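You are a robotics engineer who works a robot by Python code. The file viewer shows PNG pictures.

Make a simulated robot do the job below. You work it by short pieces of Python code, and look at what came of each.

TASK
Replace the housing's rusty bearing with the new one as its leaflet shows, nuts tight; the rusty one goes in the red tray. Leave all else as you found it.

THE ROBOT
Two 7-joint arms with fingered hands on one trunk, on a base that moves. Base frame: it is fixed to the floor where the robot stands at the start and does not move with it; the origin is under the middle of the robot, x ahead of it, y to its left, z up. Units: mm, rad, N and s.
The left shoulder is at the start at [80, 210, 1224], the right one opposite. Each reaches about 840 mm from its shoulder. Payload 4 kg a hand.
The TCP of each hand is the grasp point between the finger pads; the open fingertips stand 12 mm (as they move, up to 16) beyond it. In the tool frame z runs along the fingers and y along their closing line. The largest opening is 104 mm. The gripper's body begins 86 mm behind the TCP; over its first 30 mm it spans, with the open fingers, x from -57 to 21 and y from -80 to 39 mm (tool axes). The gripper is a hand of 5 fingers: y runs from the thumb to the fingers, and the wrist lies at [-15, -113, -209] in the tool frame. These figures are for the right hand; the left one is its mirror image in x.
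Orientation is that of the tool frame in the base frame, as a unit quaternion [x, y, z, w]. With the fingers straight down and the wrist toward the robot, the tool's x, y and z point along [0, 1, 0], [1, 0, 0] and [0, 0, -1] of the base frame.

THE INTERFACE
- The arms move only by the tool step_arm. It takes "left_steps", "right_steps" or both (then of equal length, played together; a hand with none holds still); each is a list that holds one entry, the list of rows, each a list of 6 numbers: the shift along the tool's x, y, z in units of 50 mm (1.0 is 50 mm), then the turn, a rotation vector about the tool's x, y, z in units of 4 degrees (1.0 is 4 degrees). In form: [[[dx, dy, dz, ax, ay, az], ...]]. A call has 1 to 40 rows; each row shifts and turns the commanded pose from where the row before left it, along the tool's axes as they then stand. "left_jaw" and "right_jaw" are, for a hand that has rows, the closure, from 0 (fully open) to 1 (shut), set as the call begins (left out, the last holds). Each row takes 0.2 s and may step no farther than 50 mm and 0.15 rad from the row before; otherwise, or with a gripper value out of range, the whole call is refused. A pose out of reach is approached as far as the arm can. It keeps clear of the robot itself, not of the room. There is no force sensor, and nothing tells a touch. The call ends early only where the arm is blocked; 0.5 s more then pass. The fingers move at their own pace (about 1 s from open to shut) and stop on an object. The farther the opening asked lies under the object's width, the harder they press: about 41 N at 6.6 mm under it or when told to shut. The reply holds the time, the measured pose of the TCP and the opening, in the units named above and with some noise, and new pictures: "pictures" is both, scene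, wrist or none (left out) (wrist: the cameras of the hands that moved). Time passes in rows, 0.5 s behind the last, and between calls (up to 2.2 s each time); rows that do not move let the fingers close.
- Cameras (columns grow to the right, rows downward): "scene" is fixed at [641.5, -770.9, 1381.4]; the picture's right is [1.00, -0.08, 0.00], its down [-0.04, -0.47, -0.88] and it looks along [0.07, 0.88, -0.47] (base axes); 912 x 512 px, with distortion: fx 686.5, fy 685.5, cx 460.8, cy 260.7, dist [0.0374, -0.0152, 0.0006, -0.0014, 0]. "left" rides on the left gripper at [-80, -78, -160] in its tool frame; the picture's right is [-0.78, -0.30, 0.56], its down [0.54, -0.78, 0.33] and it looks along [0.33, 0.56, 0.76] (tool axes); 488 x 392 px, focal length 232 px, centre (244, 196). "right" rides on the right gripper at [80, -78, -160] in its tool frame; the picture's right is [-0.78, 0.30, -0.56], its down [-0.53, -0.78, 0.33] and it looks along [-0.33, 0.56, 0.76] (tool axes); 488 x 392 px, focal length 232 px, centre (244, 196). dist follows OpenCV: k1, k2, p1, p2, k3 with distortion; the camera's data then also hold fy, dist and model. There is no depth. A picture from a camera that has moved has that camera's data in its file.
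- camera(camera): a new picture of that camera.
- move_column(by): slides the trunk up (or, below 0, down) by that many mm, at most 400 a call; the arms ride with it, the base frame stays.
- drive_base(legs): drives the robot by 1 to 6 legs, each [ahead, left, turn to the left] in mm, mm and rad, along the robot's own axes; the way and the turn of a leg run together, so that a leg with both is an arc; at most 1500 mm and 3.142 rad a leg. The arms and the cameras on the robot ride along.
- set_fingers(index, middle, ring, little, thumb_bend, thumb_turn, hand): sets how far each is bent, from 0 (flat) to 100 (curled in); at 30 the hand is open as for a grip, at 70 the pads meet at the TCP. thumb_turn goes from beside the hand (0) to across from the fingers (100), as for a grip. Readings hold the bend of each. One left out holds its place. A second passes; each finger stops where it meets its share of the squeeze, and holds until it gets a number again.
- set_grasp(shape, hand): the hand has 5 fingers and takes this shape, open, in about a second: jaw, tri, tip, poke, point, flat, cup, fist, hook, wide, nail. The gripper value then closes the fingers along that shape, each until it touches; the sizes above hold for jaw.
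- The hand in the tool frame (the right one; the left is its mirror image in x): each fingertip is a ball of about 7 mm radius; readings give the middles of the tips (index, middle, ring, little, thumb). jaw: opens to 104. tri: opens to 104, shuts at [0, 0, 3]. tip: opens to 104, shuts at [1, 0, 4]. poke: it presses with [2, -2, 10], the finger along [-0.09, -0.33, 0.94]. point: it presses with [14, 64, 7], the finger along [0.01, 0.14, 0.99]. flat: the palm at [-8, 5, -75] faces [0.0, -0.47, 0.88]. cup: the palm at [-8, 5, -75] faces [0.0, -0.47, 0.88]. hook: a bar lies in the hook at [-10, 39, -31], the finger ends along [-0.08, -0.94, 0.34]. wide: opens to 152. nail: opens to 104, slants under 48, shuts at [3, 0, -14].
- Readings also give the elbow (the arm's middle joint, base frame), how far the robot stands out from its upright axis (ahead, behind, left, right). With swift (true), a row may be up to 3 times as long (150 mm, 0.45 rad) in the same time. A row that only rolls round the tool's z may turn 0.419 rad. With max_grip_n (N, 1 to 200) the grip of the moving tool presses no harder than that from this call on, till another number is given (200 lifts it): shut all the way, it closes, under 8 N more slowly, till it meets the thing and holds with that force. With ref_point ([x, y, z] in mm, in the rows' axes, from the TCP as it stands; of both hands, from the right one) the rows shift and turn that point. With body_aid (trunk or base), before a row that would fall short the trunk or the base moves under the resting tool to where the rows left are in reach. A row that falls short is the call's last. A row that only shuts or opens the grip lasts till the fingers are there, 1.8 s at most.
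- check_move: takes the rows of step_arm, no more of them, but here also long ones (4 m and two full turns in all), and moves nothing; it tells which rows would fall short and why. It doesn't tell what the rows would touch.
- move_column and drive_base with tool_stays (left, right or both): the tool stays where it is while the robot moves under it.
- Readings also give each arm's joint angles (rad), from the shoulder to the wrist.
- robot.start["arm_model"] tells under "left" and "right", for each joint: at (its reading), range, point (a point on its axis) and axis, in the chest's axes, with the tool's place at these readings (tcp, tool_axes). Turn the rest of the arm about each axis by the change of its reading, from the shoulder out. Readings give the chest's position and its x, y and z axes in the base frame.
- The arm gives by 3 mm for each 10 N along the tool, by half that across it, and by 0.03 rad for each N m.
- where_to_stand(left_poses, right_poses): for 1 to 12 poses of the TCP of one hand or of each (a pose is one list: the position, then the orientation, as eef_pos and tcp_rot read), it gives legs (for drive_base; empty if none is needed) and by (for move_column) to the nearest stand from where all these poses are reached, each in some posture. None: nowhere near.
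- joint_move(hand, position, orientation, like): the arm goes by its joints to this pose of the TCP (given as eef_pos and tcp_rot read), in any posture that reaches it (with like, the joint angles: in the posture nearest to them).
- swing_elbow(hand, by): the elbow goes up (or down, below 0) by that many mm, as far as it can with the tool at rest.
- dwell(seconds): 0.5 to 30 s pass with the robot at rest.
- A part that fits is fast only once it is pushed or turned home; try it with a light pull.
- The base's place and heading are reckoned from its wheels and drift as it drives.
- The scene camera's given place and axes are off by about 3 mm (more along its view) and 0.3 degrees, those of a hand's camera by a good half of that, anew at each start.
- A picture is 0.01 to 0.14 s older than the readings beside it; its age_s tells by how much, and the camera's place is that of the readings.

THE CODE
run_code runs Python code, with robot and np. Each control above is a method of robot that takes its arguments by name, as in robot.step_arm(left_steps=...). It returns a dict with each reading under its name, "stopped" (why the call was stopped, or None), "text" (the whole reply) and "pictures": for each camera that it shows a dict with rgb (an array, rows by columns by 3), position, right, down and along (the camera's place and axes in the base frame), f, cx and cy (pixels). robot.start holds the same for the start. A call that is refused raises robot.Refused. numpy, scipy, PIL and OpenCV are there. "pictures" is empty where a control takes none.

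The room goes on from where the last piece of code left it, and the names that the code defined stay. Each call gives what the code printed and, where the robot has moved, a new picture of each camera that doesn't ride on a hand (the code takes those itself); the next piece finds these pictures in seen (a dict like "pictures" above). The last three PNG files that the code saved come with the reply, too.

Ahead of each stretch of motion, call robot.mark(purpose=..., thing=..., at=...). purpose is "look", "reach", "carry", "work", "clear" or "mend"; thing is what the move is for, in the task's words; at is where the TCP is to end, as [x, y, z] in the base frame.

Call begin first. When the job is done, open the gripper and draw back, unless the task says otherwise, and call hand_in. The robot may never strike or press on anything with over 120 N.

Request:
begin()

```text
The code runs in /workdir/runs/start0.
clock: 0.0
left_eef_pos: [581.3, 111.1, 1068.2]
left_tcp_rot: [0.707, 0.707, 0.0, 0.0]
left_grip_width: 103.5
left_shape: jaw
left_bend: [30.0, 30.0, 30.0, 30.0, 30.0, 97.0]
left_fingertips: [[-5.5, 58.0, 3.1], [11.0, 59.0, 3.8], [28.1, 60.3, -0.2], [42.4, 56.7, -19.0], [-0.1, -58.5, 1.9]]
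left_joint angles: [-0.152, 0.927, -0.086, 1.564, -0.07, -1.855, 0.183]
left_elbow: [307.8, 178.9, 1030.2]
right_eef_pos: [454.8, -241.6, 1027.9]
right_tcp_rot: [0.708, 0.707, 0.0, 0.0]
right_grip_width: 103.6
right_shape: jaw
right_bend: [30.0, 30.0, 30.0, 30.0, 30.0, 97.0]
right_fingertips: [[6.9, 58.8, 2.9], [-10.9, 59.4, 4.6], [-28.4, 59.1, 0.0], [-42.8, 57.3, -19.0], [-0.1, -58.5, 1.8]]
right_joint angles: [0.391, 0.588, -0.244, 2.103, 0.244, -2.014, 0.038]
right_elbow: [218.1, -272.9, 964.5]
trunk travel left (down, up): [-599.0, 241.0]
robot x, y, heading: [-1.3, 0.2, 0.0]
stands out: [658.0, 270.0, 283.0, 327.0]
chest position: [2.9, -0.5, 1223.8]
chest axes: [[1.0, 0.0, -0.0027], [0.0, 1.0, 0.0004], [0.0027, -0.0004, 1.0]]
at 0 s; pictures: scene
```

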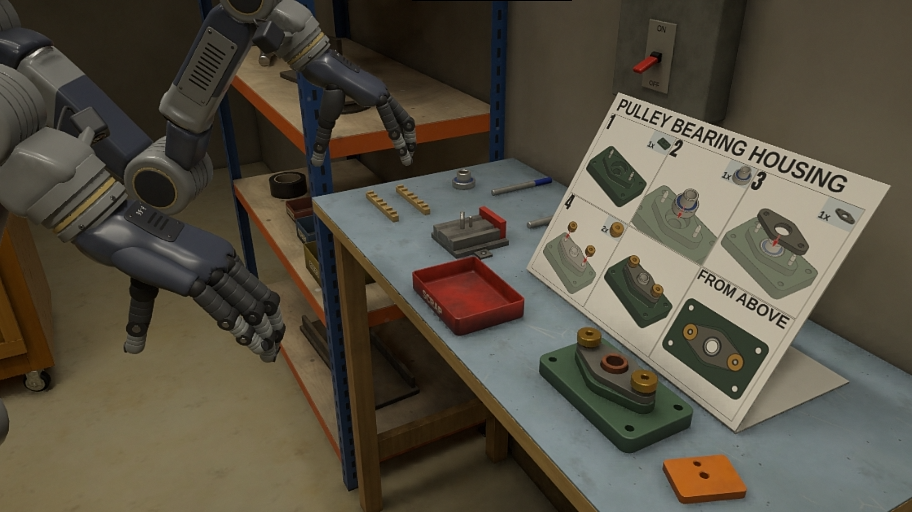

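```python
from PIL import Image
import cv2, json
print(robot.start.keys())
print(robot.start['arm_model'])
s=robot.camera(camera='scene')['pictures']['scene']
print({k:v for k,v in s.items() if k!='rgb'})
def crop(p,box,z,name):
    im=Image.fromarray(p['rgb']).crop(box)
    im=im.resize((im.width*z,im.height*z),Image.LANCZOS); im.save(name)
crop(s,(520,80,900,440),3,'a.png')
l=robot.camera(camera='left')['pictures']['left']
r=robot.camera(camera='right')['pictures']['right']
Image.fromarray(np.hstack([l['rgb'],r['rgb']])).resize((1952,784),Image.LANCZOS).save('b.png')
crop(s,(520,300,780,510),5,'c.png')
print({k:v for k,v in l.items() if k!='rgb'})
```

```text
dict_keys(['stopped', 'text', 'clock', 'left_eef_pos', 'left_tcp_rot', 'left_grip_width', 'left_shape', 'left_bend', 'left_fingertips', 'left_joint angles', 'left_elbow', 'right_eef_pos', 'right_tcp_rot', 'right_grip_width', 'right_shape', 'right_bend', 'right_fingertips', 'right_joint angles', 'right_elbow', 'trunk travel left (down, up)', 'robot x, y, heading', 'stands out', 'chest position', 'chest axes', 'pictures', 'arm_model'])
{'left': {'at': [-0.15167, 0.92764, -0.08535, 1.56451, -0.06981, -1.85598, 0.18378], 'range': [[-1.8675, 1.8675], [-1.15192, 2.16421], [-2.56563, 2.56563], [0.03491, 2.56563], [-2.86234, 2.86234], [-2.00713, 2.00713], [-3.00197, 3.00197]], 'point': [[76.4, 210.6, 70.2], [76.6, 210.5, 0.2], [148.0, 199.6, -53.6], [302.9, 177.7, -195.0], [342.9, 163.3, -106.6], [461.3, 127.6, 55.6], [503.7, 127.5, -0.1]], 'axis': [[-0.0027, 0.0004, 1.0], [-0.1512, -0.9885, 0.0], [-0.7927, 0.1212, 0.5975], [-0.201, -0.9772, -0.0684], [-0.5806, 0.175, -0.7952], [-0.1455, -0.9832, -0.1102], [-0.6053, 0.0003, 0.796]], 'slides': [False, False, False, False, False, False, False], 'tcp': [575.7, 112.5, -153.1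], 'tool_axes': [[0.0, 1.0, -0.0004], [1.0, 0.0, 0.0044], [0.0044, -0.0004, -1.0]]}, 'right': {'at': [0.39165, 0.58853, -0.24365, 2.10365, 0.24417, -2.01376, 0.03857], 'range': [[-1.8675, 1.8675], [-1.15192, 2.16421], [-2.56563, 2.56563], [0.03491, 2.56563], [-2.86234, 2.86234], [-2.00713, 2.00713], [-3.00197, 3.00197]], 'point': [[76.4, -209.4, 70.4], [76.6, -209.5, 0.4], [123.0, -228.6, -74.3], [214.5, -271.4, -259.5], [241.2, -263.6, -165.5], [334.8, -256.5, 15.6], [377.2, -256.5, -40.1]], 'axis': [[0.0027, -0.0004, -1.0], [-0.3817, -0.9243, -0.0006], [0.5153, -0.2122, -0.8303], [-0.1853, -0.9735, 0.1339], [0.459, 0.0347, 0.8878], [0.0303, -0.9993, 0.0234], [0.6055, -0.0003, -0.7959]], 'slides': [False, False, False, False, False, False, False], 'tcp': [449.3, -241.6, -193.1], 'tool_axes': [[0.0004, 1.0, 0.0], [1.0, -0.0004, 0.0046], [0.0046, 0.0, -1.0]]}}
{'position': array([ 641.5, -770.9, 1381.4]), 'right': array([ 0.9967, -0.0815,  0.    ]), 'down': array([-0.0386, -0.4721, -0.8807]), 'along': array([ 0.0718,  0.8778, -0.4737]), 'f': 686.5, 'cx': 460.8, 'cy': 260.7, 'fy': 685.5, 'dist': array([ 0.0374, -0.0152,  0.0006, -0.0014,  0.    ]), 'model': 'radial', 'age_s': 0.045}
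{'position': array([ 503.2,   31.2, 1227.6]), 'right': array([-0.2969, -0.7759, -0.5566]), 'down': array([-0.778 ,  0.5345, -0.3301]), 'along': array([ 0.5537,  0.3351, -0.7624]), 'f': 232.5, 'cx': 244.0, 'cy': 196.0, 'age_s': 0.022}
at 0 s; pictures: a.png, b.png, c.png
```

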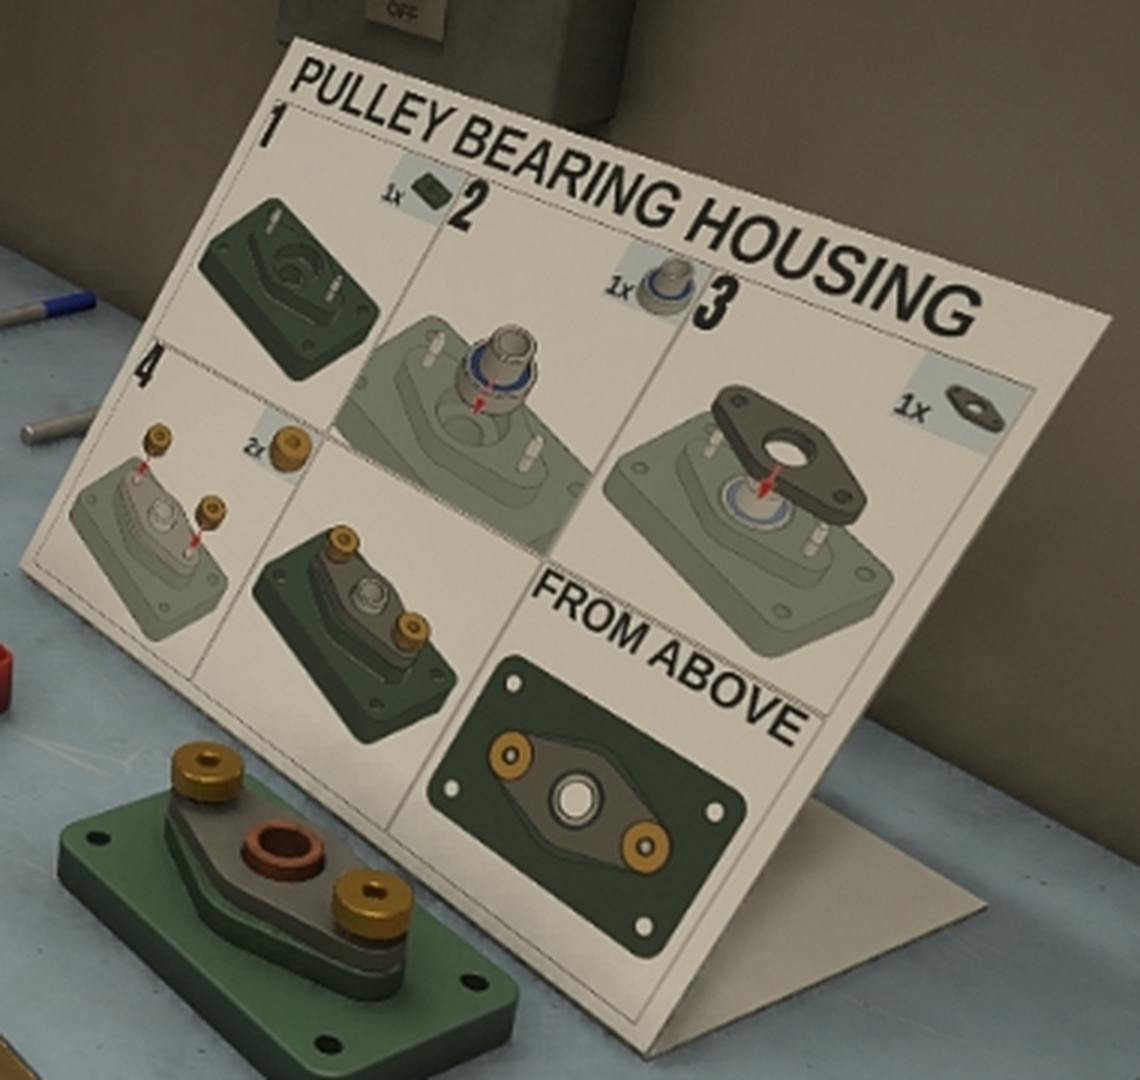

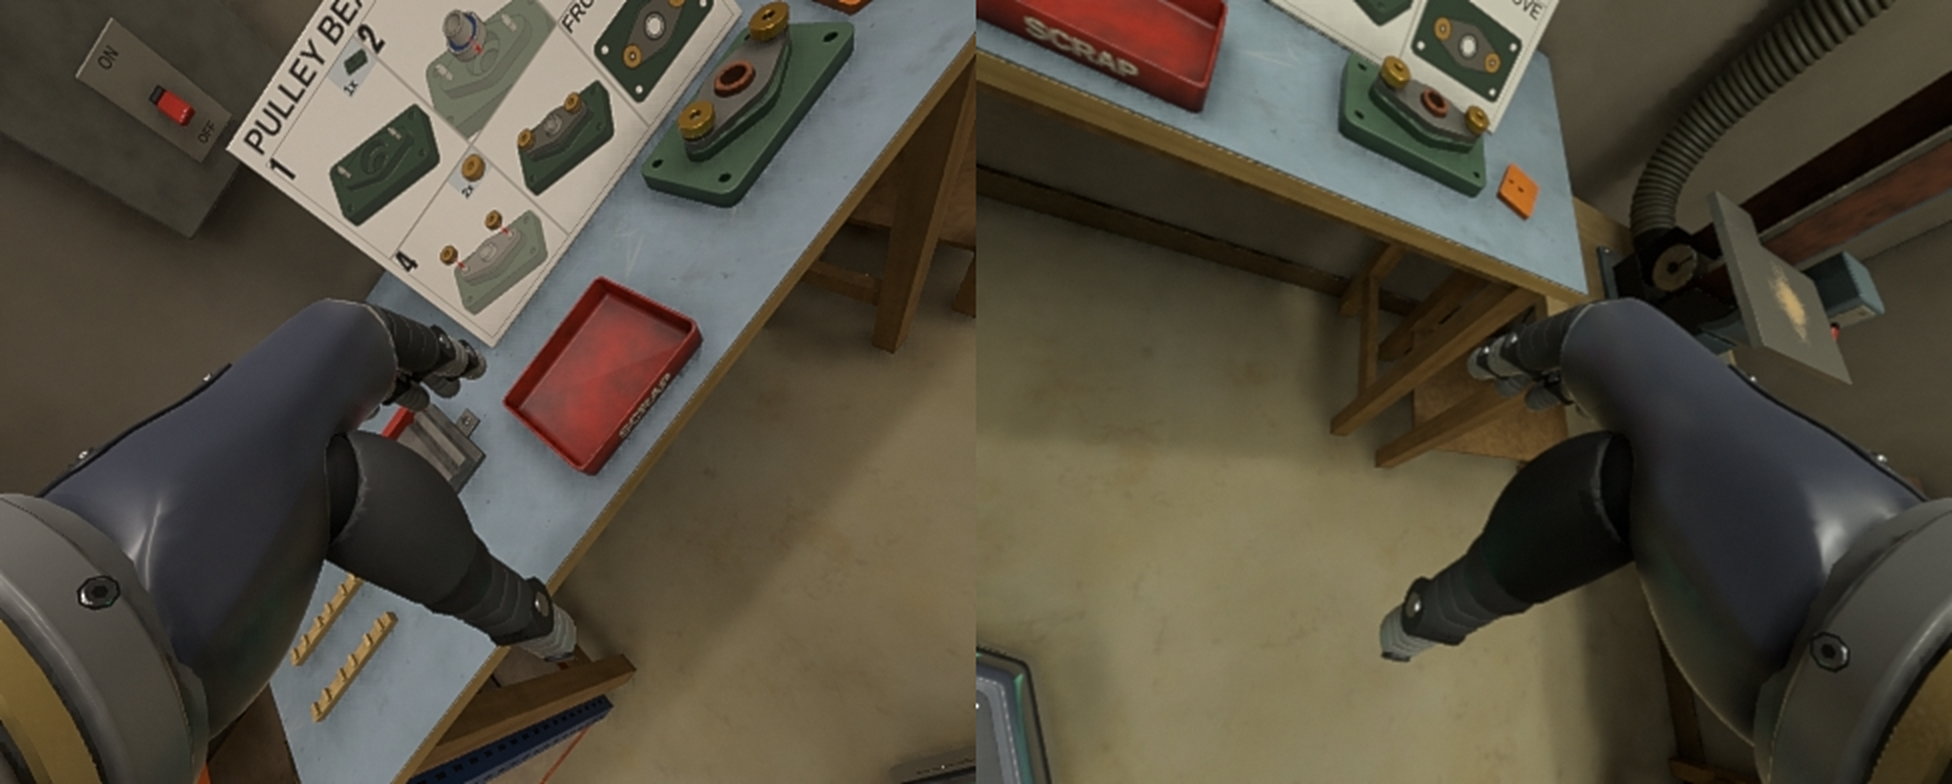

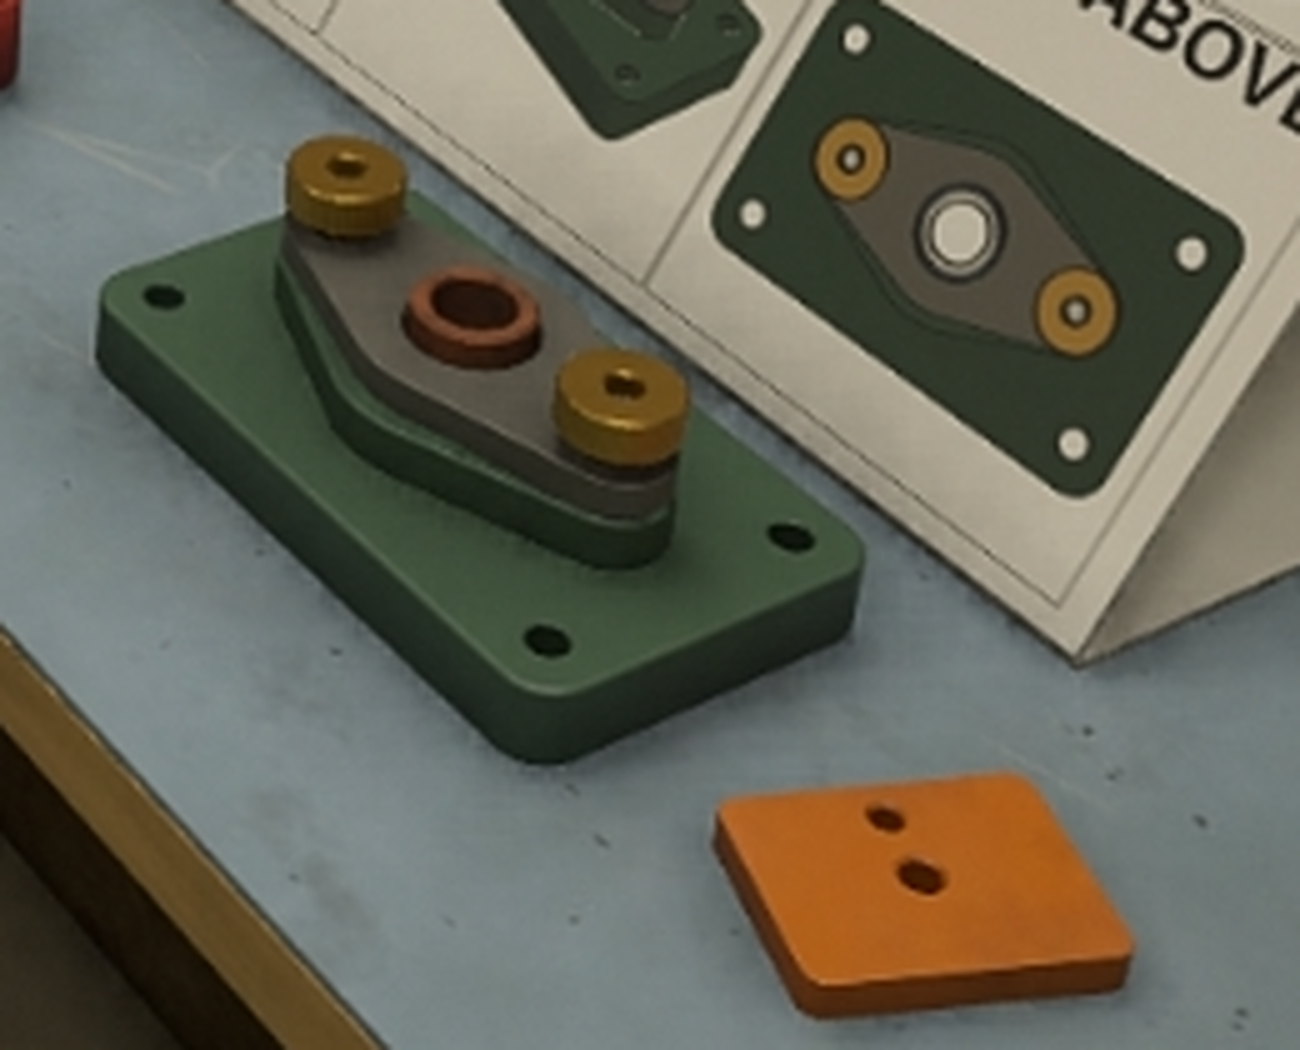

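```python
from scipy.spatial.transform import Rotation as Rot
def avg(cam,n=6):
    ps=[robot.camera(camera=cam)['pictures'][cam] for _ in range(n)]
    p=dict(ps[-1]); p['rgb']=np.mean([q['rgb'].astype(float) for q in ps],0).round().astype(np.uint8)
    for k in ['position','right','down','along']: p[k]=np.mean([q[k] for q in ps],0)
    return p
def ray(p,u,v):
    if 'dist' in p:
        K=np.array([[p['f'],0,p['cx']],[0,p.get('fy',p['f']),p['cy']],[0,0,1]])
        x,y=cv2.undistortPoints(np.array([[[u,v]]],float),K,np.array(p['dist']))[0,0]
    else: x=(u-p['cx'])/p['f']; y=(v-p['cy'])/p['f']
    d=x*np.array(p['right'])+y*np.array(p['down'])+np.array(p['along'])
    return np.array(p['position'],float),d/np.linalg.norm(d)
def proj(p,X):
    X=np.atleast_2d(X).astype(float)-p['position']
    c=np.stack([X@p['right'],X@p['down'],X@p['along']],1)
    K=np.array([[p['f'],0,p['cx']],[0,p.get('fy',p['f']),p['cy']],[0,0,1]])
    return cv2.projectPoints(c,np.zeros(3),np.zeros(3),K,np.array(p.get('dist',np.zeros(5))))[0][:,0]
def tri(*obs):
    A=np.zeros((3,3));b=np.zeros(3);R=[]
    for p,u,v in obs:
        o,d=ray(p,u,v);M=np.eye(3)-np.outer(d,d);A+=M;b+=M@o;R.append((o,M))
    X=np.linalg.solve(A,b)
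    return X.round(1),[round(float(np.linalg.norm(M@(X-o))),1) for o,M in R]
def onz(p,u,v,z):
    o,d=ray(p,u,v);return (o+d*(z-o[2])/d[2]).round(1)
from PIL import ImageDraw
def zoom(p,box,z,name=None,step=10,pts=None):
    im=Image.fromarray(p['rgb']).crop(box); im=im.resize((im.width*z,im.height*z),Image.BICUBIC)
    d=ImageDraw.Draw(im)
    for u in range((box[0]//step+1)*step,box[2],step):
        x=(u-box[0]+.5)*z; d.line([x,0,x,6],fill='yellow'); d.text((x+2,6),str(u),fill='yellow')
    for v in range((box[1]//step+1)*step,box[3],step):
        y=(v-box[1]+.5)*z; d.line([0,y,6,y],fill='yellow'); d.text((8,y-4),str(v),fill='yellow')
    if pts is not None:
        for u,v in proj(p,pts):
            x=(u-box[0]+.5)*z;y=(v-box[1]+.5)*z; d.ellipse([x-1.5,y-1.5,x+1.5,y+1.5],fill='cyan')
    if name: im.save(name)
    return im
S0=avg('scene');L0=avg('left');R0=avg('right')
zoom(S0,(350,150,570,340),6,'a.png')
zoom(L0,(310,0,440,115),9,'b.png')
zoom(R0,(170,15,290,115),10,'c.png')
```

```text
at 0 s; pictures: a.png, b.png, c.png
```

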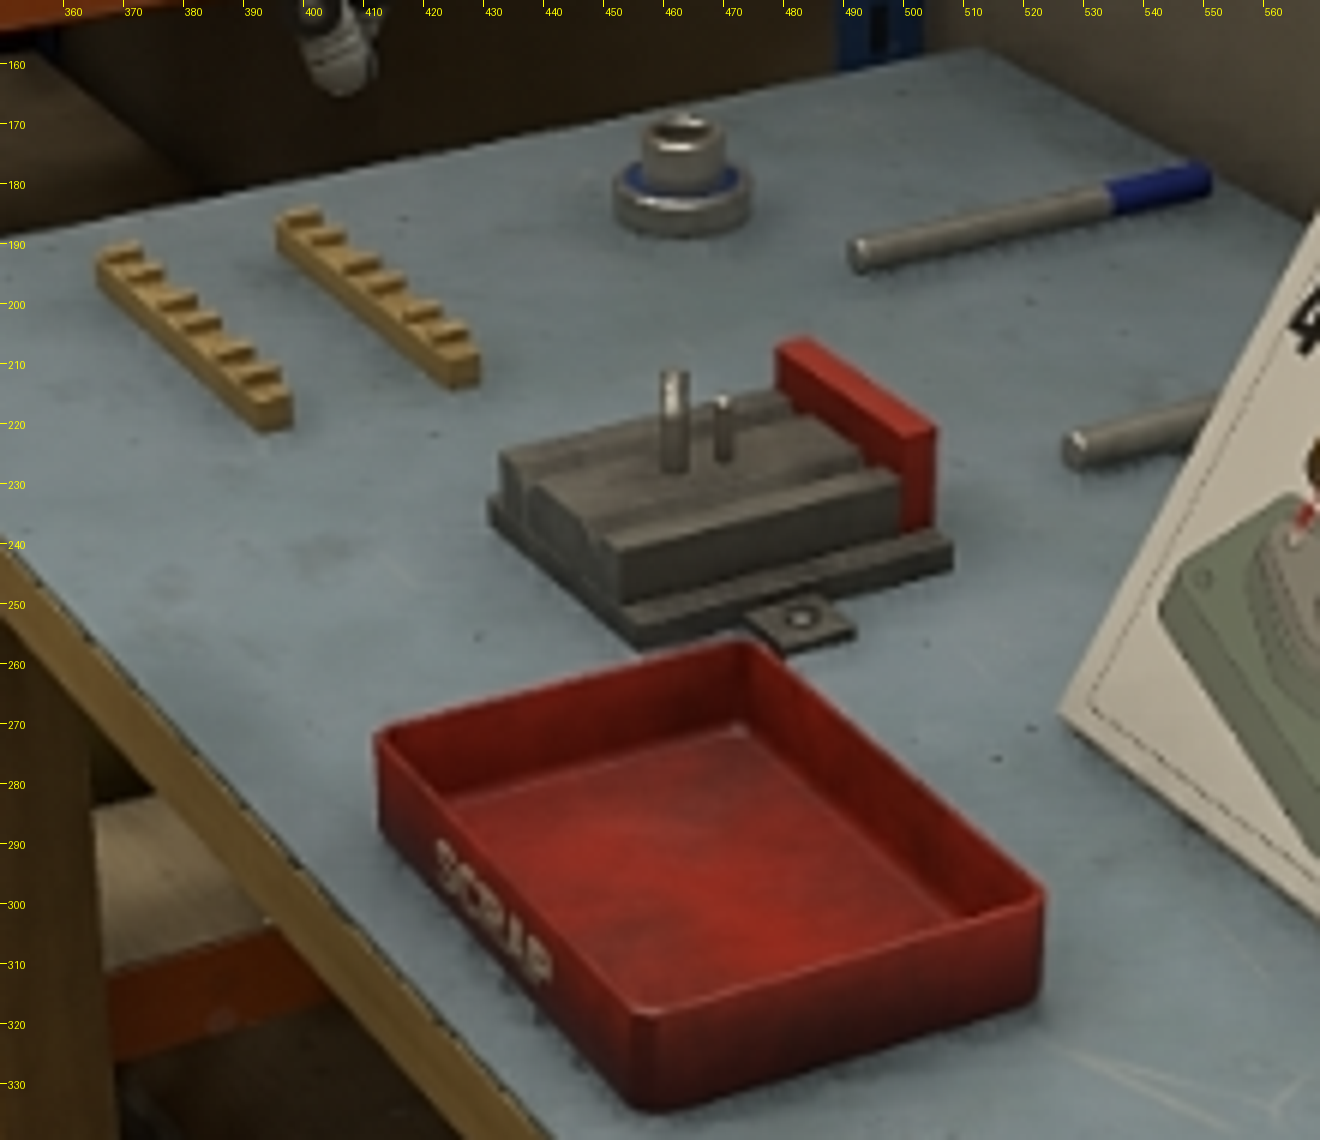

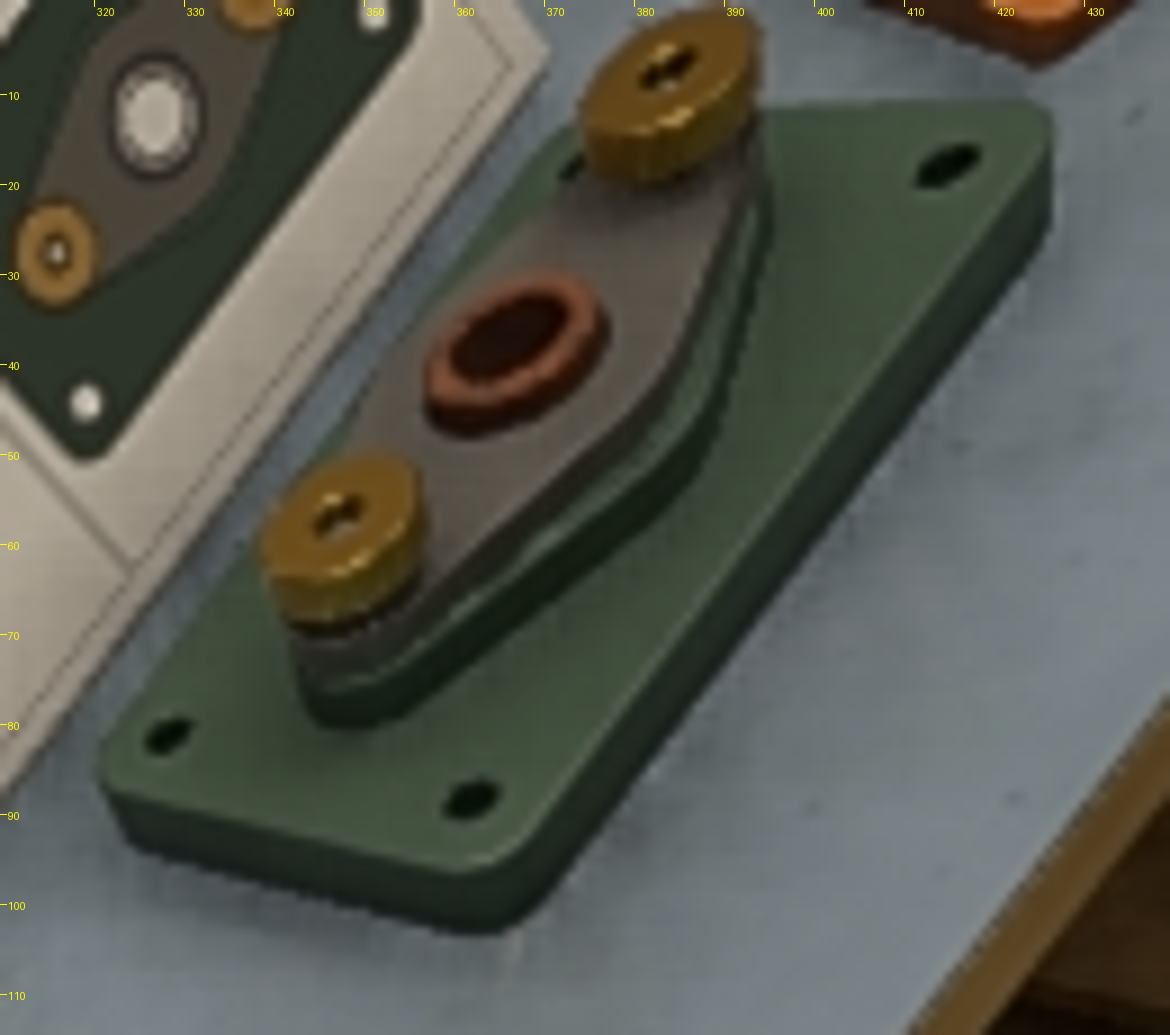

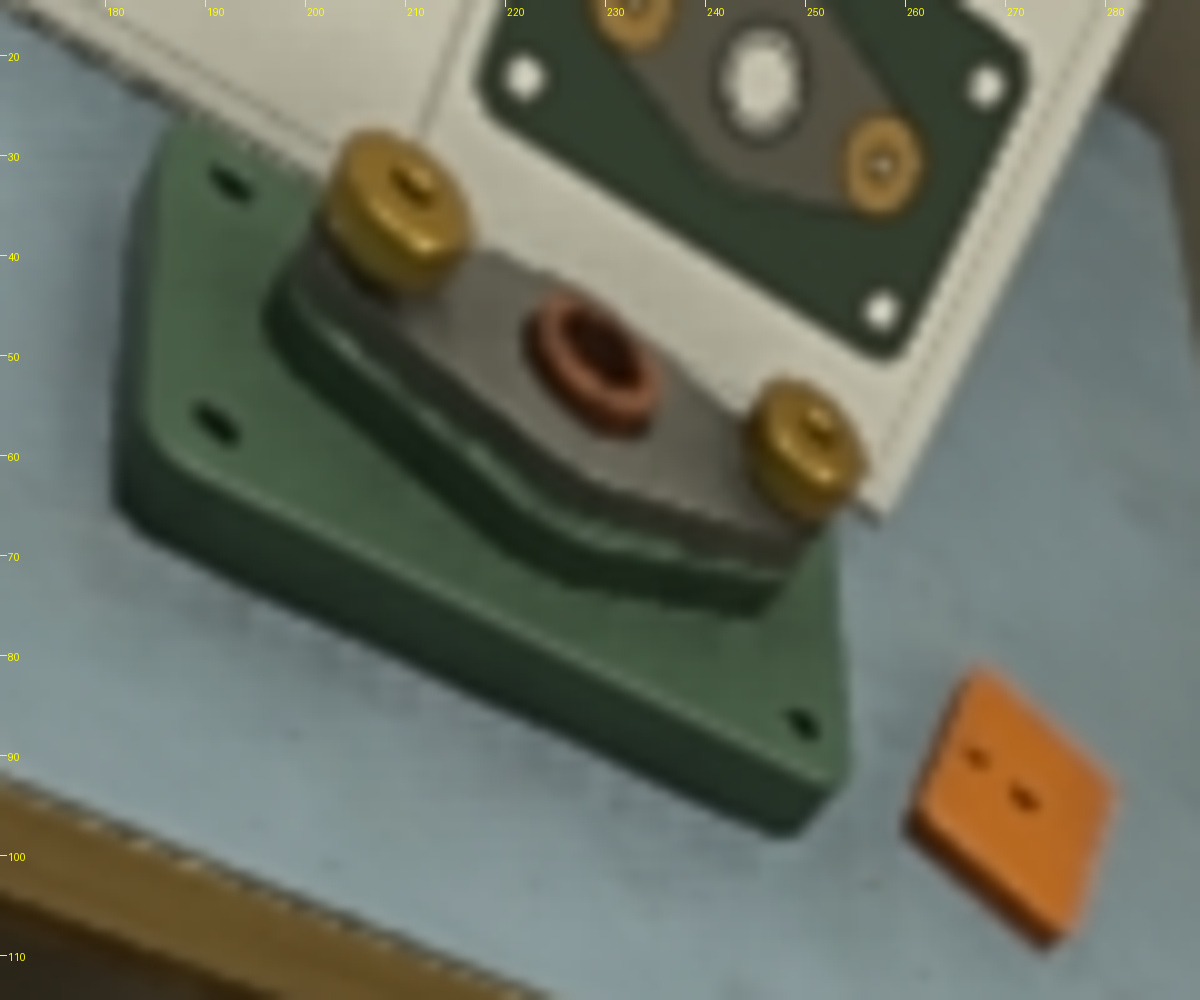

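```python
def zp(box,z,x,y): return (box[0]+x/z-.5, box[1]+y/z-.5)
bs=(520,300);bl=(310,0);br=(170,15)
F={'nutA':[(S0,*zp(bs,5,346,165)),(L0,*zp(bl,9,338,514)),(R0,*zp(br,10,411,186))],
'nutB':[(S0,*zp(bs,5,623,383)),(L0,*zp(bl,9,668,68)),(R0,*zp(br,10,820,427))],
'brg':[(S0,*zp(bs,5,474,302)),(L0,*zp(bl,9,511,335)),(R0,*zp(br,10,598,352))],
'h1':[(S0,*zp(bs,5,163,296)),(L0,*zp(bl,9,471,800)),(R0,*zp(br,10,216,423))],
'h2':[(S0,*zp(bs,5,547,640)),(L0,*zp(bl,9,947,166)),(R0,*zp(br,10,803,722))],
'h3':[(L0,*zp(bl,9,168,736)),(R0,*zp(br,10,230,185))],
'leafc':[(S0,*zp(bs,5,1079,665)),(L0,*zp(bl,9,549,48)),(R0,*zp(br,10,880,522))],
'or1':[(S0,*zp(bs,5,921,876)),(R0,*zp(br,10,1023,797))],
'leafTL':[(S0,618,93),(L0,113,75)],
'leafBL':[(S0,525.7,268),(L0,247,173)],
}
for k,o in F.items(): print(k,*tri(*o))
zoom(S0,(560,315,680,425),10,'a.png')
zoom(L0,(100,130,360,392),5,'b.png')
```

```text
nutA [850.8 -95.8 913.7] [1.7, 2.8, 3.8]
nutB [ 890.4 -183.8  913.6] [1.6, 3.6, 4.3]
brg [ 870.6 -139.7  903.9] [1.6, 3.1, 3.9]
h1 [810.1 -89.9 873. ] [1.8, 2.7, 3.8]
h2 [ 867.9 -218.2  872.8] [1.7, 3.5, 4.4]
h3 [864.7 -60.7 881. ] [1.8, 1.8]
leafc [ 990.6 -214.9  854.7] [1.8, 2.6, 4.1]
or1 [ 930.2 -277.7  860.8] [2.8, 2.8]
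leafTL [ 959.3  231.3 1115.3] [0.1, 0.1]
leafBL [820.8 169.1 855.7] [1.0, 1.0]
at 0 s; pictures: a.png, b.png
```

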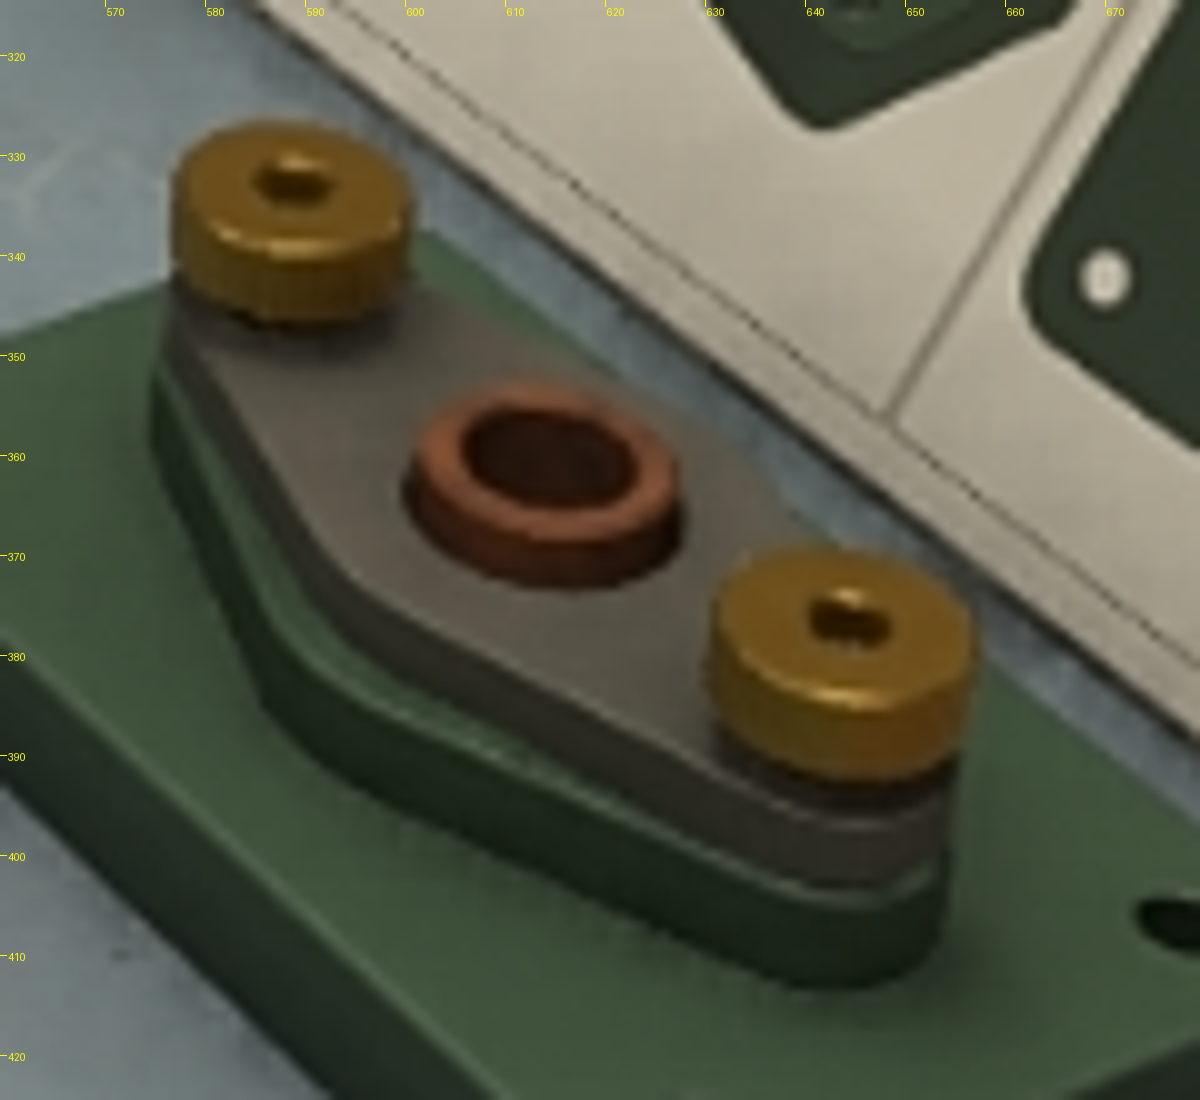

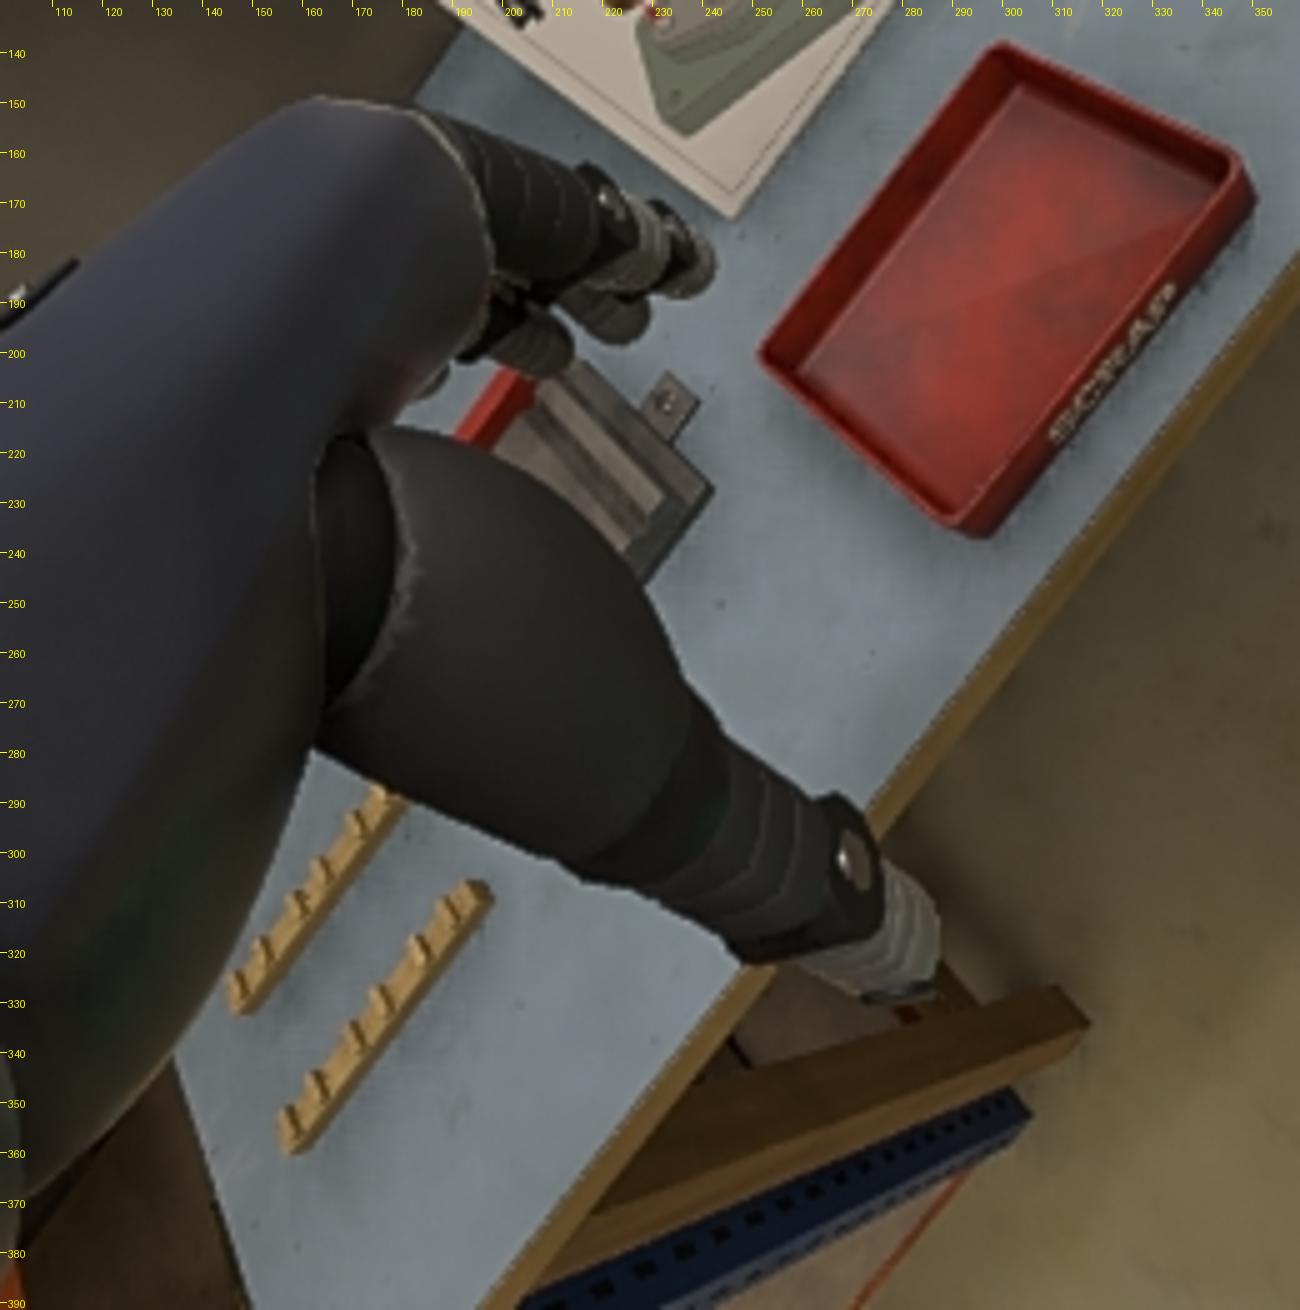

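```python
zt=853
for n,(u,v) in dict(edgeFL=(313,198),edge2=(442,339),edge3=(595,510),back=(513,158),back2=(808,320),back3=(911,372),newbrg=(463.3,183.5),tray_near=(458,334),tray_l=(413,288),tray_r=(523,316),orange=(705,482),leafback=(849,381)).items(): print(n,onz(S0,u,v,zt))
print(tri((S0,*zp((350,150),6,745,645)),(L0,*zp((100,130),5,762,355))))
print(tri((S0,*zp((350,150),6,1043,892)),(L0,*zp((100,130),5,1000,45))))
print(tri((S0,*zp((350,150),6,645,1015)),(L0,*zp((100,130),5,1235,157))))
print(tri((S0,*zp((350,150),6,378,735)),(L0,*zp((100,130),5,952,522))))
print('screw',tri((S0,*zp((350,150),6,800,617)),(L0,*zp((100,130),5,668,402))))
print('spot',tri((S0,*zp((350,150),6,479,636)),(L0,*zp((100,130),5,720,604))))
print('leafTR', ray(S0,890,185))
zoom(S0,(440,160,490,200),20,'a.png')
im=Image.fromarray(S0['rgb']).crop((620,130,780,280)).resize((1280,1200),Image.LANCZOS); im.save('b.png')
im=Image.fromarray(L0['rgb']).crop((150,0,370,170)).resize((1320,1020),Image.LANCZOS); im.save('c.png')
```

```text
edgeFL [455.2 489.8 853. ]
edge2 [678.4 -10.7 853. ]
edge3 [ 809.5 -309.7  853. ]
back [878.6 685.7 853. ]
back2 [1189.2   -4.7  853. ]
back3 [1253.6 -126.8  853. ]
newbrg [754.1 542.1 853. ]
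tray_near [ 7.007e+02 -7.000e-01  8.530e+02]
tray_l [642.4 127.2 853. ]
tray_r [795.7  36.5 853. ]
orange [ 929.4 -283.2  853. ]
leafback [1167.5 -138.3  853. ]
(array([738.7, 173.3, 877.3]), [0.4, 0.4])
(array([794.2,  39.2, 879.5]), [1.7, 1.7])
(array([699.8,  -0.9, 878.2]), [0.4, 0.4])
(array([642.5, 133. , 877.5]), [0.1, 0.1])
screw (array([759.9, 229.9, 855.4]), [0.1, 0.1])
spot (array([671.8, 240.1, 848. ]), [0.1, 0.1])
leafTR (array([ 641.5, -770.9, 1381.4]), array([ 0.58679864,  0.74410147, -0.31934364]))
at 0 s; pictures: a.png, b.png, c.png
```

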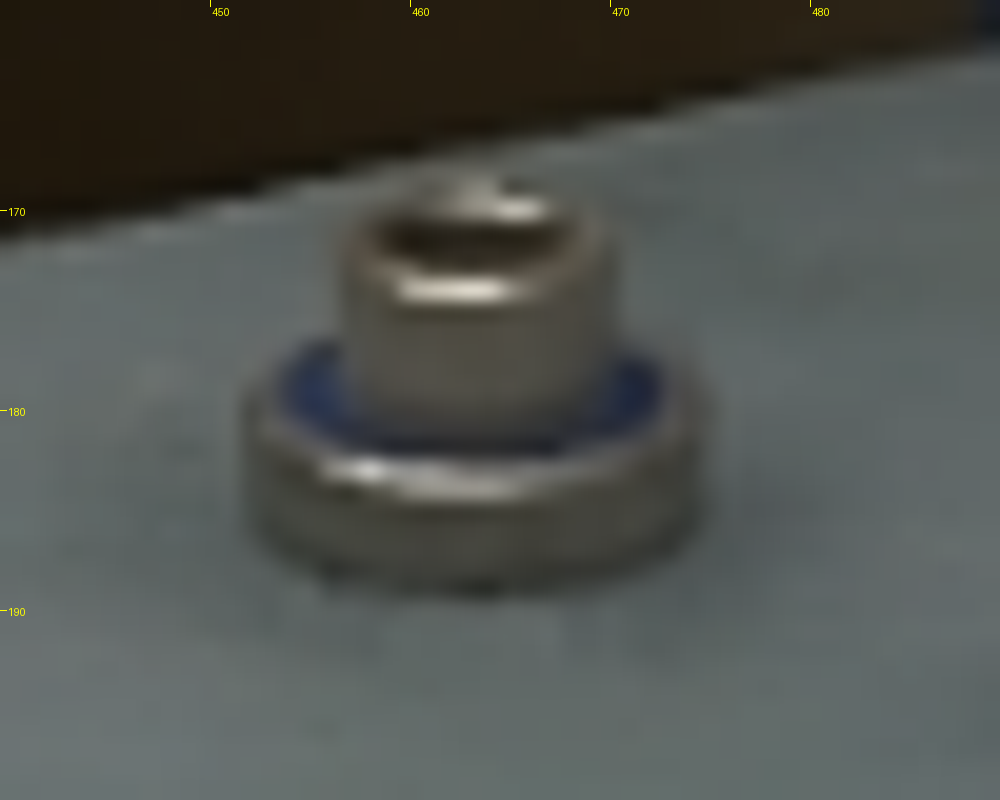

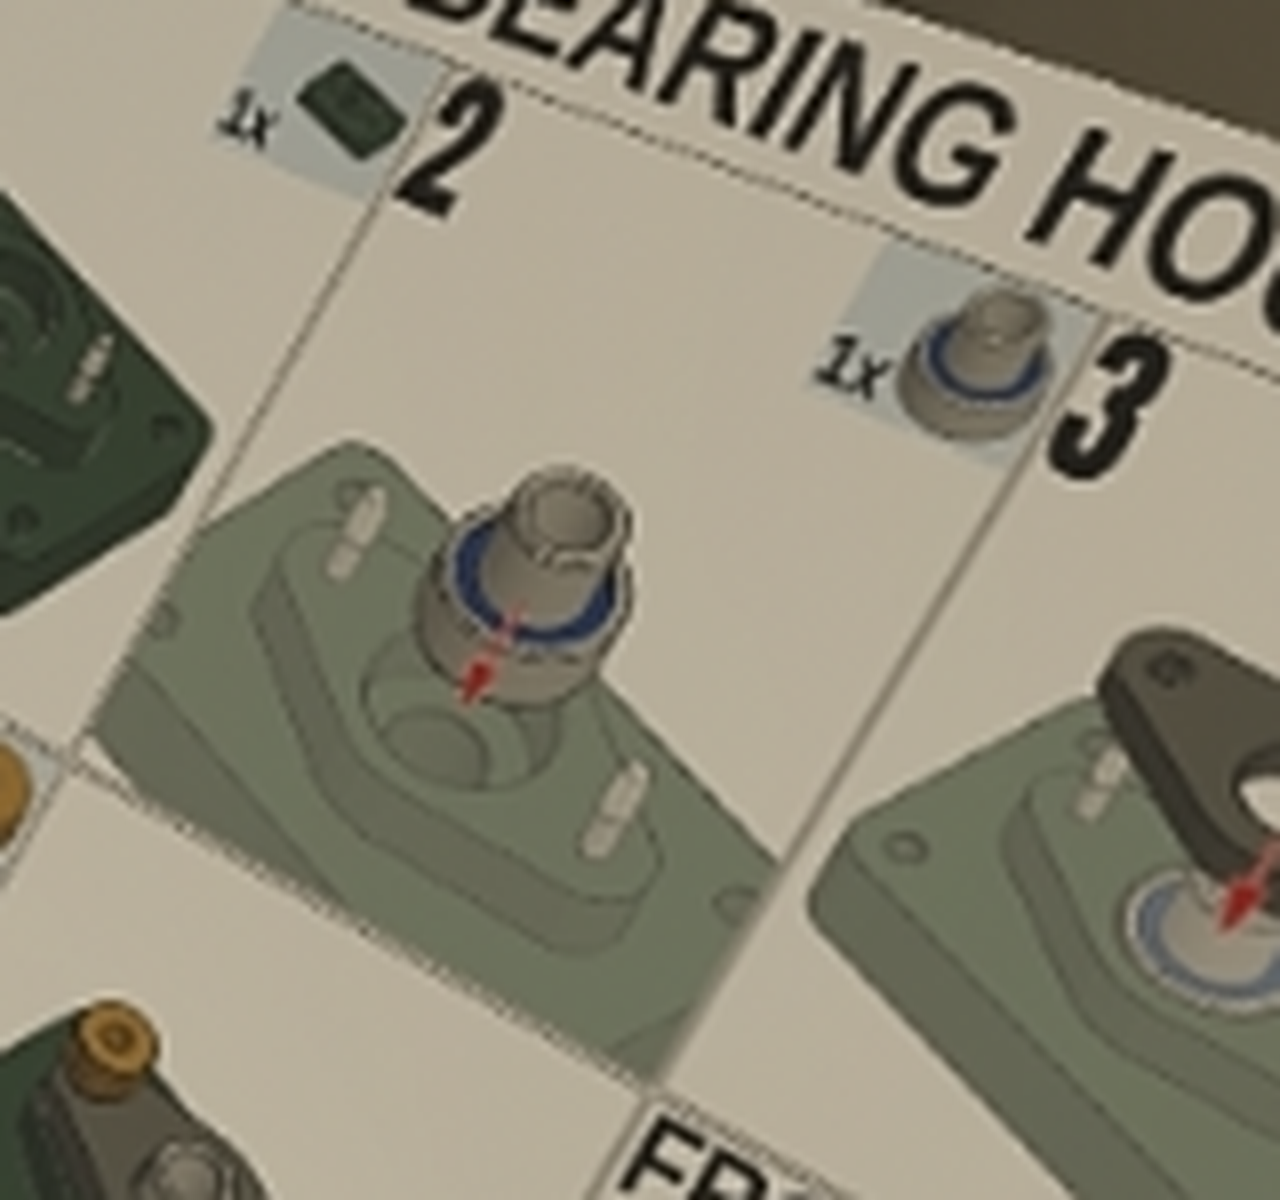

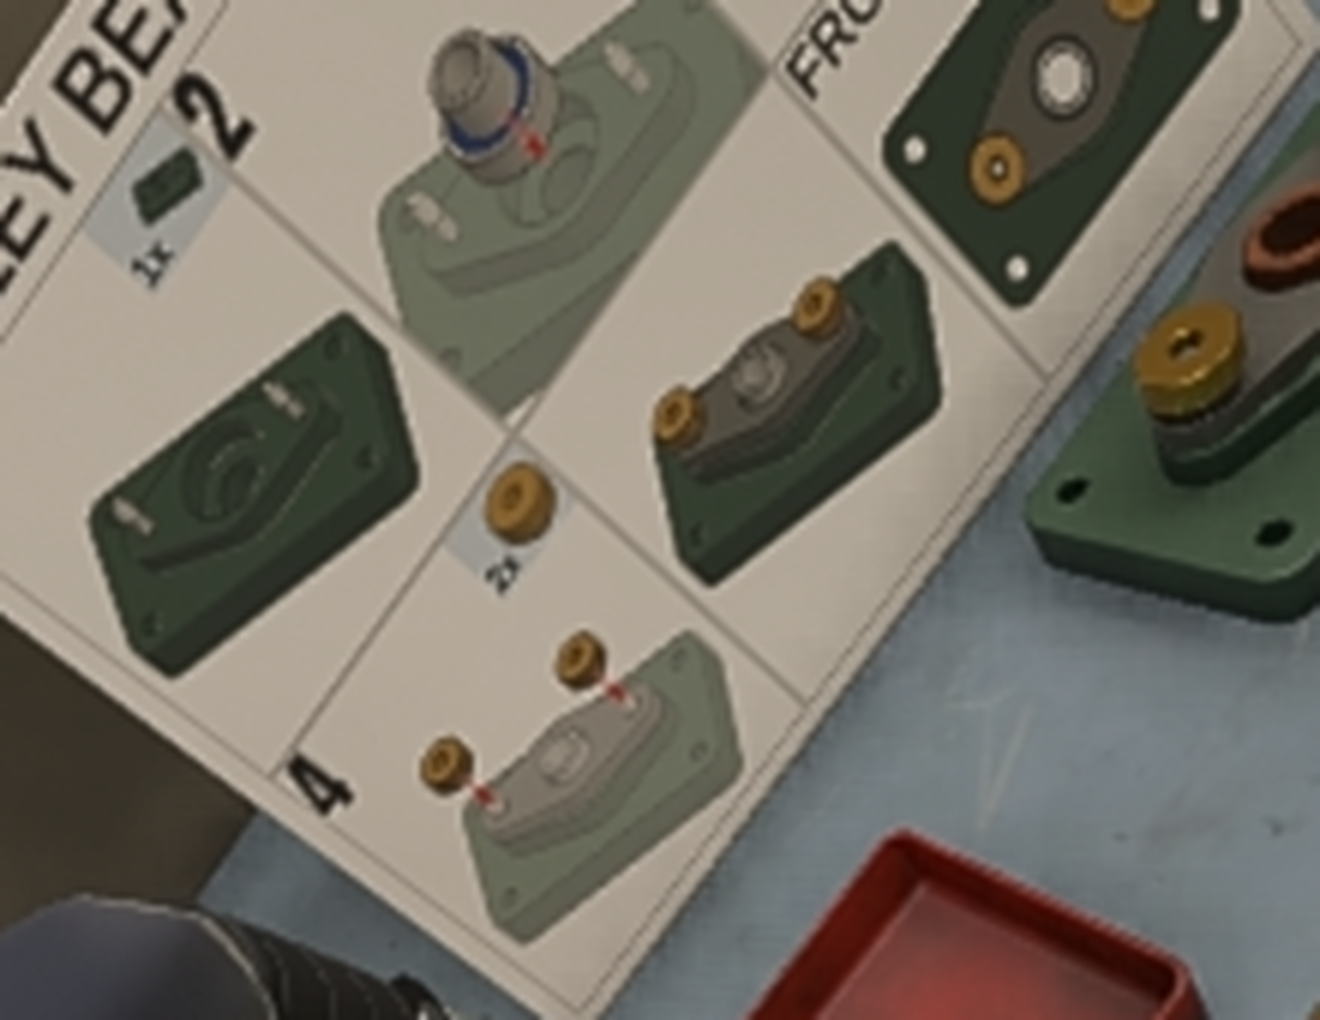

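```python
AM=robot.start['arm_model']
from scipy.optimize import least_squares
def fk(h,q,full=False):
    m=AM[h];R=np.eye(3);t=np.zeros(3);pts=[];axs=[]
    for i in range(7):
        p=np.array(m['point'][i]);a=np.array(m['axis'][i]);a=a/np.linalg.norm(a)
        pts.append(R@p+t);axs.append(R@a)
        Ri=Rot.from_rotvec(a*(q[i]-m['at'][i])).as_matrix()
        t=t+R@(p-Ri@p);R=R@Ri
    P=R@np.array(m['tcp'])+t;T=R@np.array(m['tool_axes']).T
    return (P,T,np.array(pts),np.array(axs)) if full else (P,T)
def Rdown(yaw):
    return Rot.from_euler('z',yaw,degrees=True).as_matrix()@np.array([[0,1,0],[1,0,0],[0,0,-1.]])
def ik(h,P,T,q0,it=60):
    q=np.array(q0,float);rg=np.array(AM[h]['range']);lo=rg[:,0]+.03;hi=rg[:,1]-.03
    for _ in range(it):
        p,R,pts,axs=fk(h,q,True)
        e=np.r_[(P-p)/300,Rot.from_matrix(T@R.T).as_rotvec()]
        if np.linalg.norm(e)<1e-3:break
        J=np.vstack([np.cross(axs,p-pts).T/300,axs.T])
        w=np.ones(7)
        for k in range(2):
            Jw=J*w;dq=w*(Jw.T@np.linalg.solve(Jw@Jw.T+1e-3*np.eye(6),e))
            bad=((q+dq<lo)&(dq<0))|((q+dq>hi)&(dq>0));w=np.where(bad,0.05,w)
        dq*=min(1,.3/np.abs(dq).max());q=np.clip(q+dq,lo,hi)
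    return q,np.linalg.norm(e)
for h in ['left','right']:
    P,T,pts,axs=fk(h,AM[h]['at'],True);print(np.linalg.norm(pts[3]-pts[1]),np.linalg.norm(pts[5]-pts[3]))
def yawrange(h,P):
    q0,e=ik(h,P,Rdown(0),AM[h]['at'],200)
    if e>3e-3: return None
    out=[]
    for sg in (-1,1):
        q=q0;y=0
        while abs(y)<200:
            q2,e=ik(h,P,Rdown(y+sg*10),q)
            if e>3e-3:break
            q=q2;y+=sg*10
        out.append(y)
    return out
for dz in (0,100,200):
  for dx in (440,490,540):
    print(dz,dx,[ (dy,yawrange('right',np.array([dx,dy,912-1224-dz]))) for dy in (-330,-230,-130,0)])
```

```text
300.65024530174594 300.6674741304753
300.6593254831787 300.6228700548247
0 440 [(-330, [-200, 190]), (-230, [-200, 200]), (-130, [-190, 200]), (0, [-160, 200])]
0 490 [(-330, [-200, 180]), (-230, [-190, 200]), (-130, [-180, 200]), (0, [-150, 200])]
0 540 [(-330, [-180, 140]), (-230, [-180, 170]), (-130, [-160, 180]), (0, [-110, 140])]
100 440 [(-330, [-200, 180]), (-230, [-200, 200]), (-130, [-180, 200]), (0, [-150, 200])]
100 490 [(-330, [-190, 160]), (-230, [-190, 190]), (-130, [-170, 200]), (0, [-120, 160])]
100 540 [(-330, [-150, 110]), (-230, [-150, 130]), (-130, [-130, 140]), (0, [-90, 130])]
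200 440 [(-330, [-190, 160]), (-230, [-190, 190]), (-130, [-170, 200]), (0, [-120, 160])]
200 490 [(-330, [-150, 110]), (-230, [-160, 140]), (-130, [-130, 140]), (0, [-90, 130])]
200 540 [(-330, [-120, 80]), (-230, [-120, 100]), (-130, [-100, 110]), (0, [-70, 100])]
at 0 s; pictures: none, as the robot has not moved
```

```python
for k,o in F.items():
    if o[0][0] is S0 and o[1][0] is L0: print(k,*tri(*o[:2]))
th=np.radians(24.0);e1=np.array([np.cos(th),np.sin(th),0]);e2=np.array([-np.sin(th),np.cos(th),0]);ez=np.array([0,0,1.])
def circ(c,r,n=40):
    t=np.linspace(0,2*np.pi,n,endpoint=False);return np.array(c)+r*np.stack([np.cos(t),np.sin(t),0*t],1)
zn=912
A=onz(S0,*zp((560,315),10,293,183),zn);B=onz(S0,*zp((560,315),10,846,620),zn);C=(A+B)/2;print(A,B,C,np.linalg.norm(A-B),np.degrees(np.arctan2(*(A-B)[[1,0]]))-90)
from scipy.spatial import ConvexHull
def diamond(C,e2,z,r0,r1,L=48,n=160):
    c=np.array([C[0],C[1],z]);P=np.vstack([circ(c,r0,120),circ(c+L*e2,r1,60),circ(c-L*e2,r1,60)])
    H=P[ConvexHull(P[:,:2]).vertices];H=np.vstack([H,H[:1]]);d=np.r_[0,np.cumsum(np.linalg.norm(np.diff(H,axis=0),axis=1))]
    t=np.linspace(0,d[-1],n,endpoint=False);return np.stack([np.interp(t,d,H[:,i]) for i in range(3)],1)
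def at(P,z): return np.array([P[0],P[1],z],float)
pts=np.vstack([circ(A,14),circ(B,14),circ(at(A,zn-11),14),circ(at(B,zn-11),14),circ(at(C,zn-10),15),circ(at(C,zn-10),10),diamond(C,e2,zn-17,29,13),diamond(C,e2,zn-26,32,14),diamond(C,e2,zn-40,32,14)])
zoom(S0,(560,315,680,425),10,'a.png',pts=pts)
```

```text
nutA [850.7 -97.  911.7] [1.0, 1.0]
nutB [ 890.1 -185.   911.3] [1.5, 1.5]
brg [ 870.3 -141.3  902.3] [1.4, 1.4]
h1 [809.8 -91.  870.9] [1.0, 1.0]
h2 [ 867.3 -219.4  870.6] [1.4, 1.4]
leafc [ 990.1 -216.9  853.7] [0.5, 0.5]
leafTL [ 959.3  231.3 1115.3] [0.1, 0.1]
leafBL [820.8 169.1 855.7] [1.0, 1.0]
[851.6 -96.8 912. ] [ 891.1 -184.8  912. ] [ 871.35 -140.8   912.  ] 96.45854031655259 24.173577733512644
at 0 s; pictures: a.png
```

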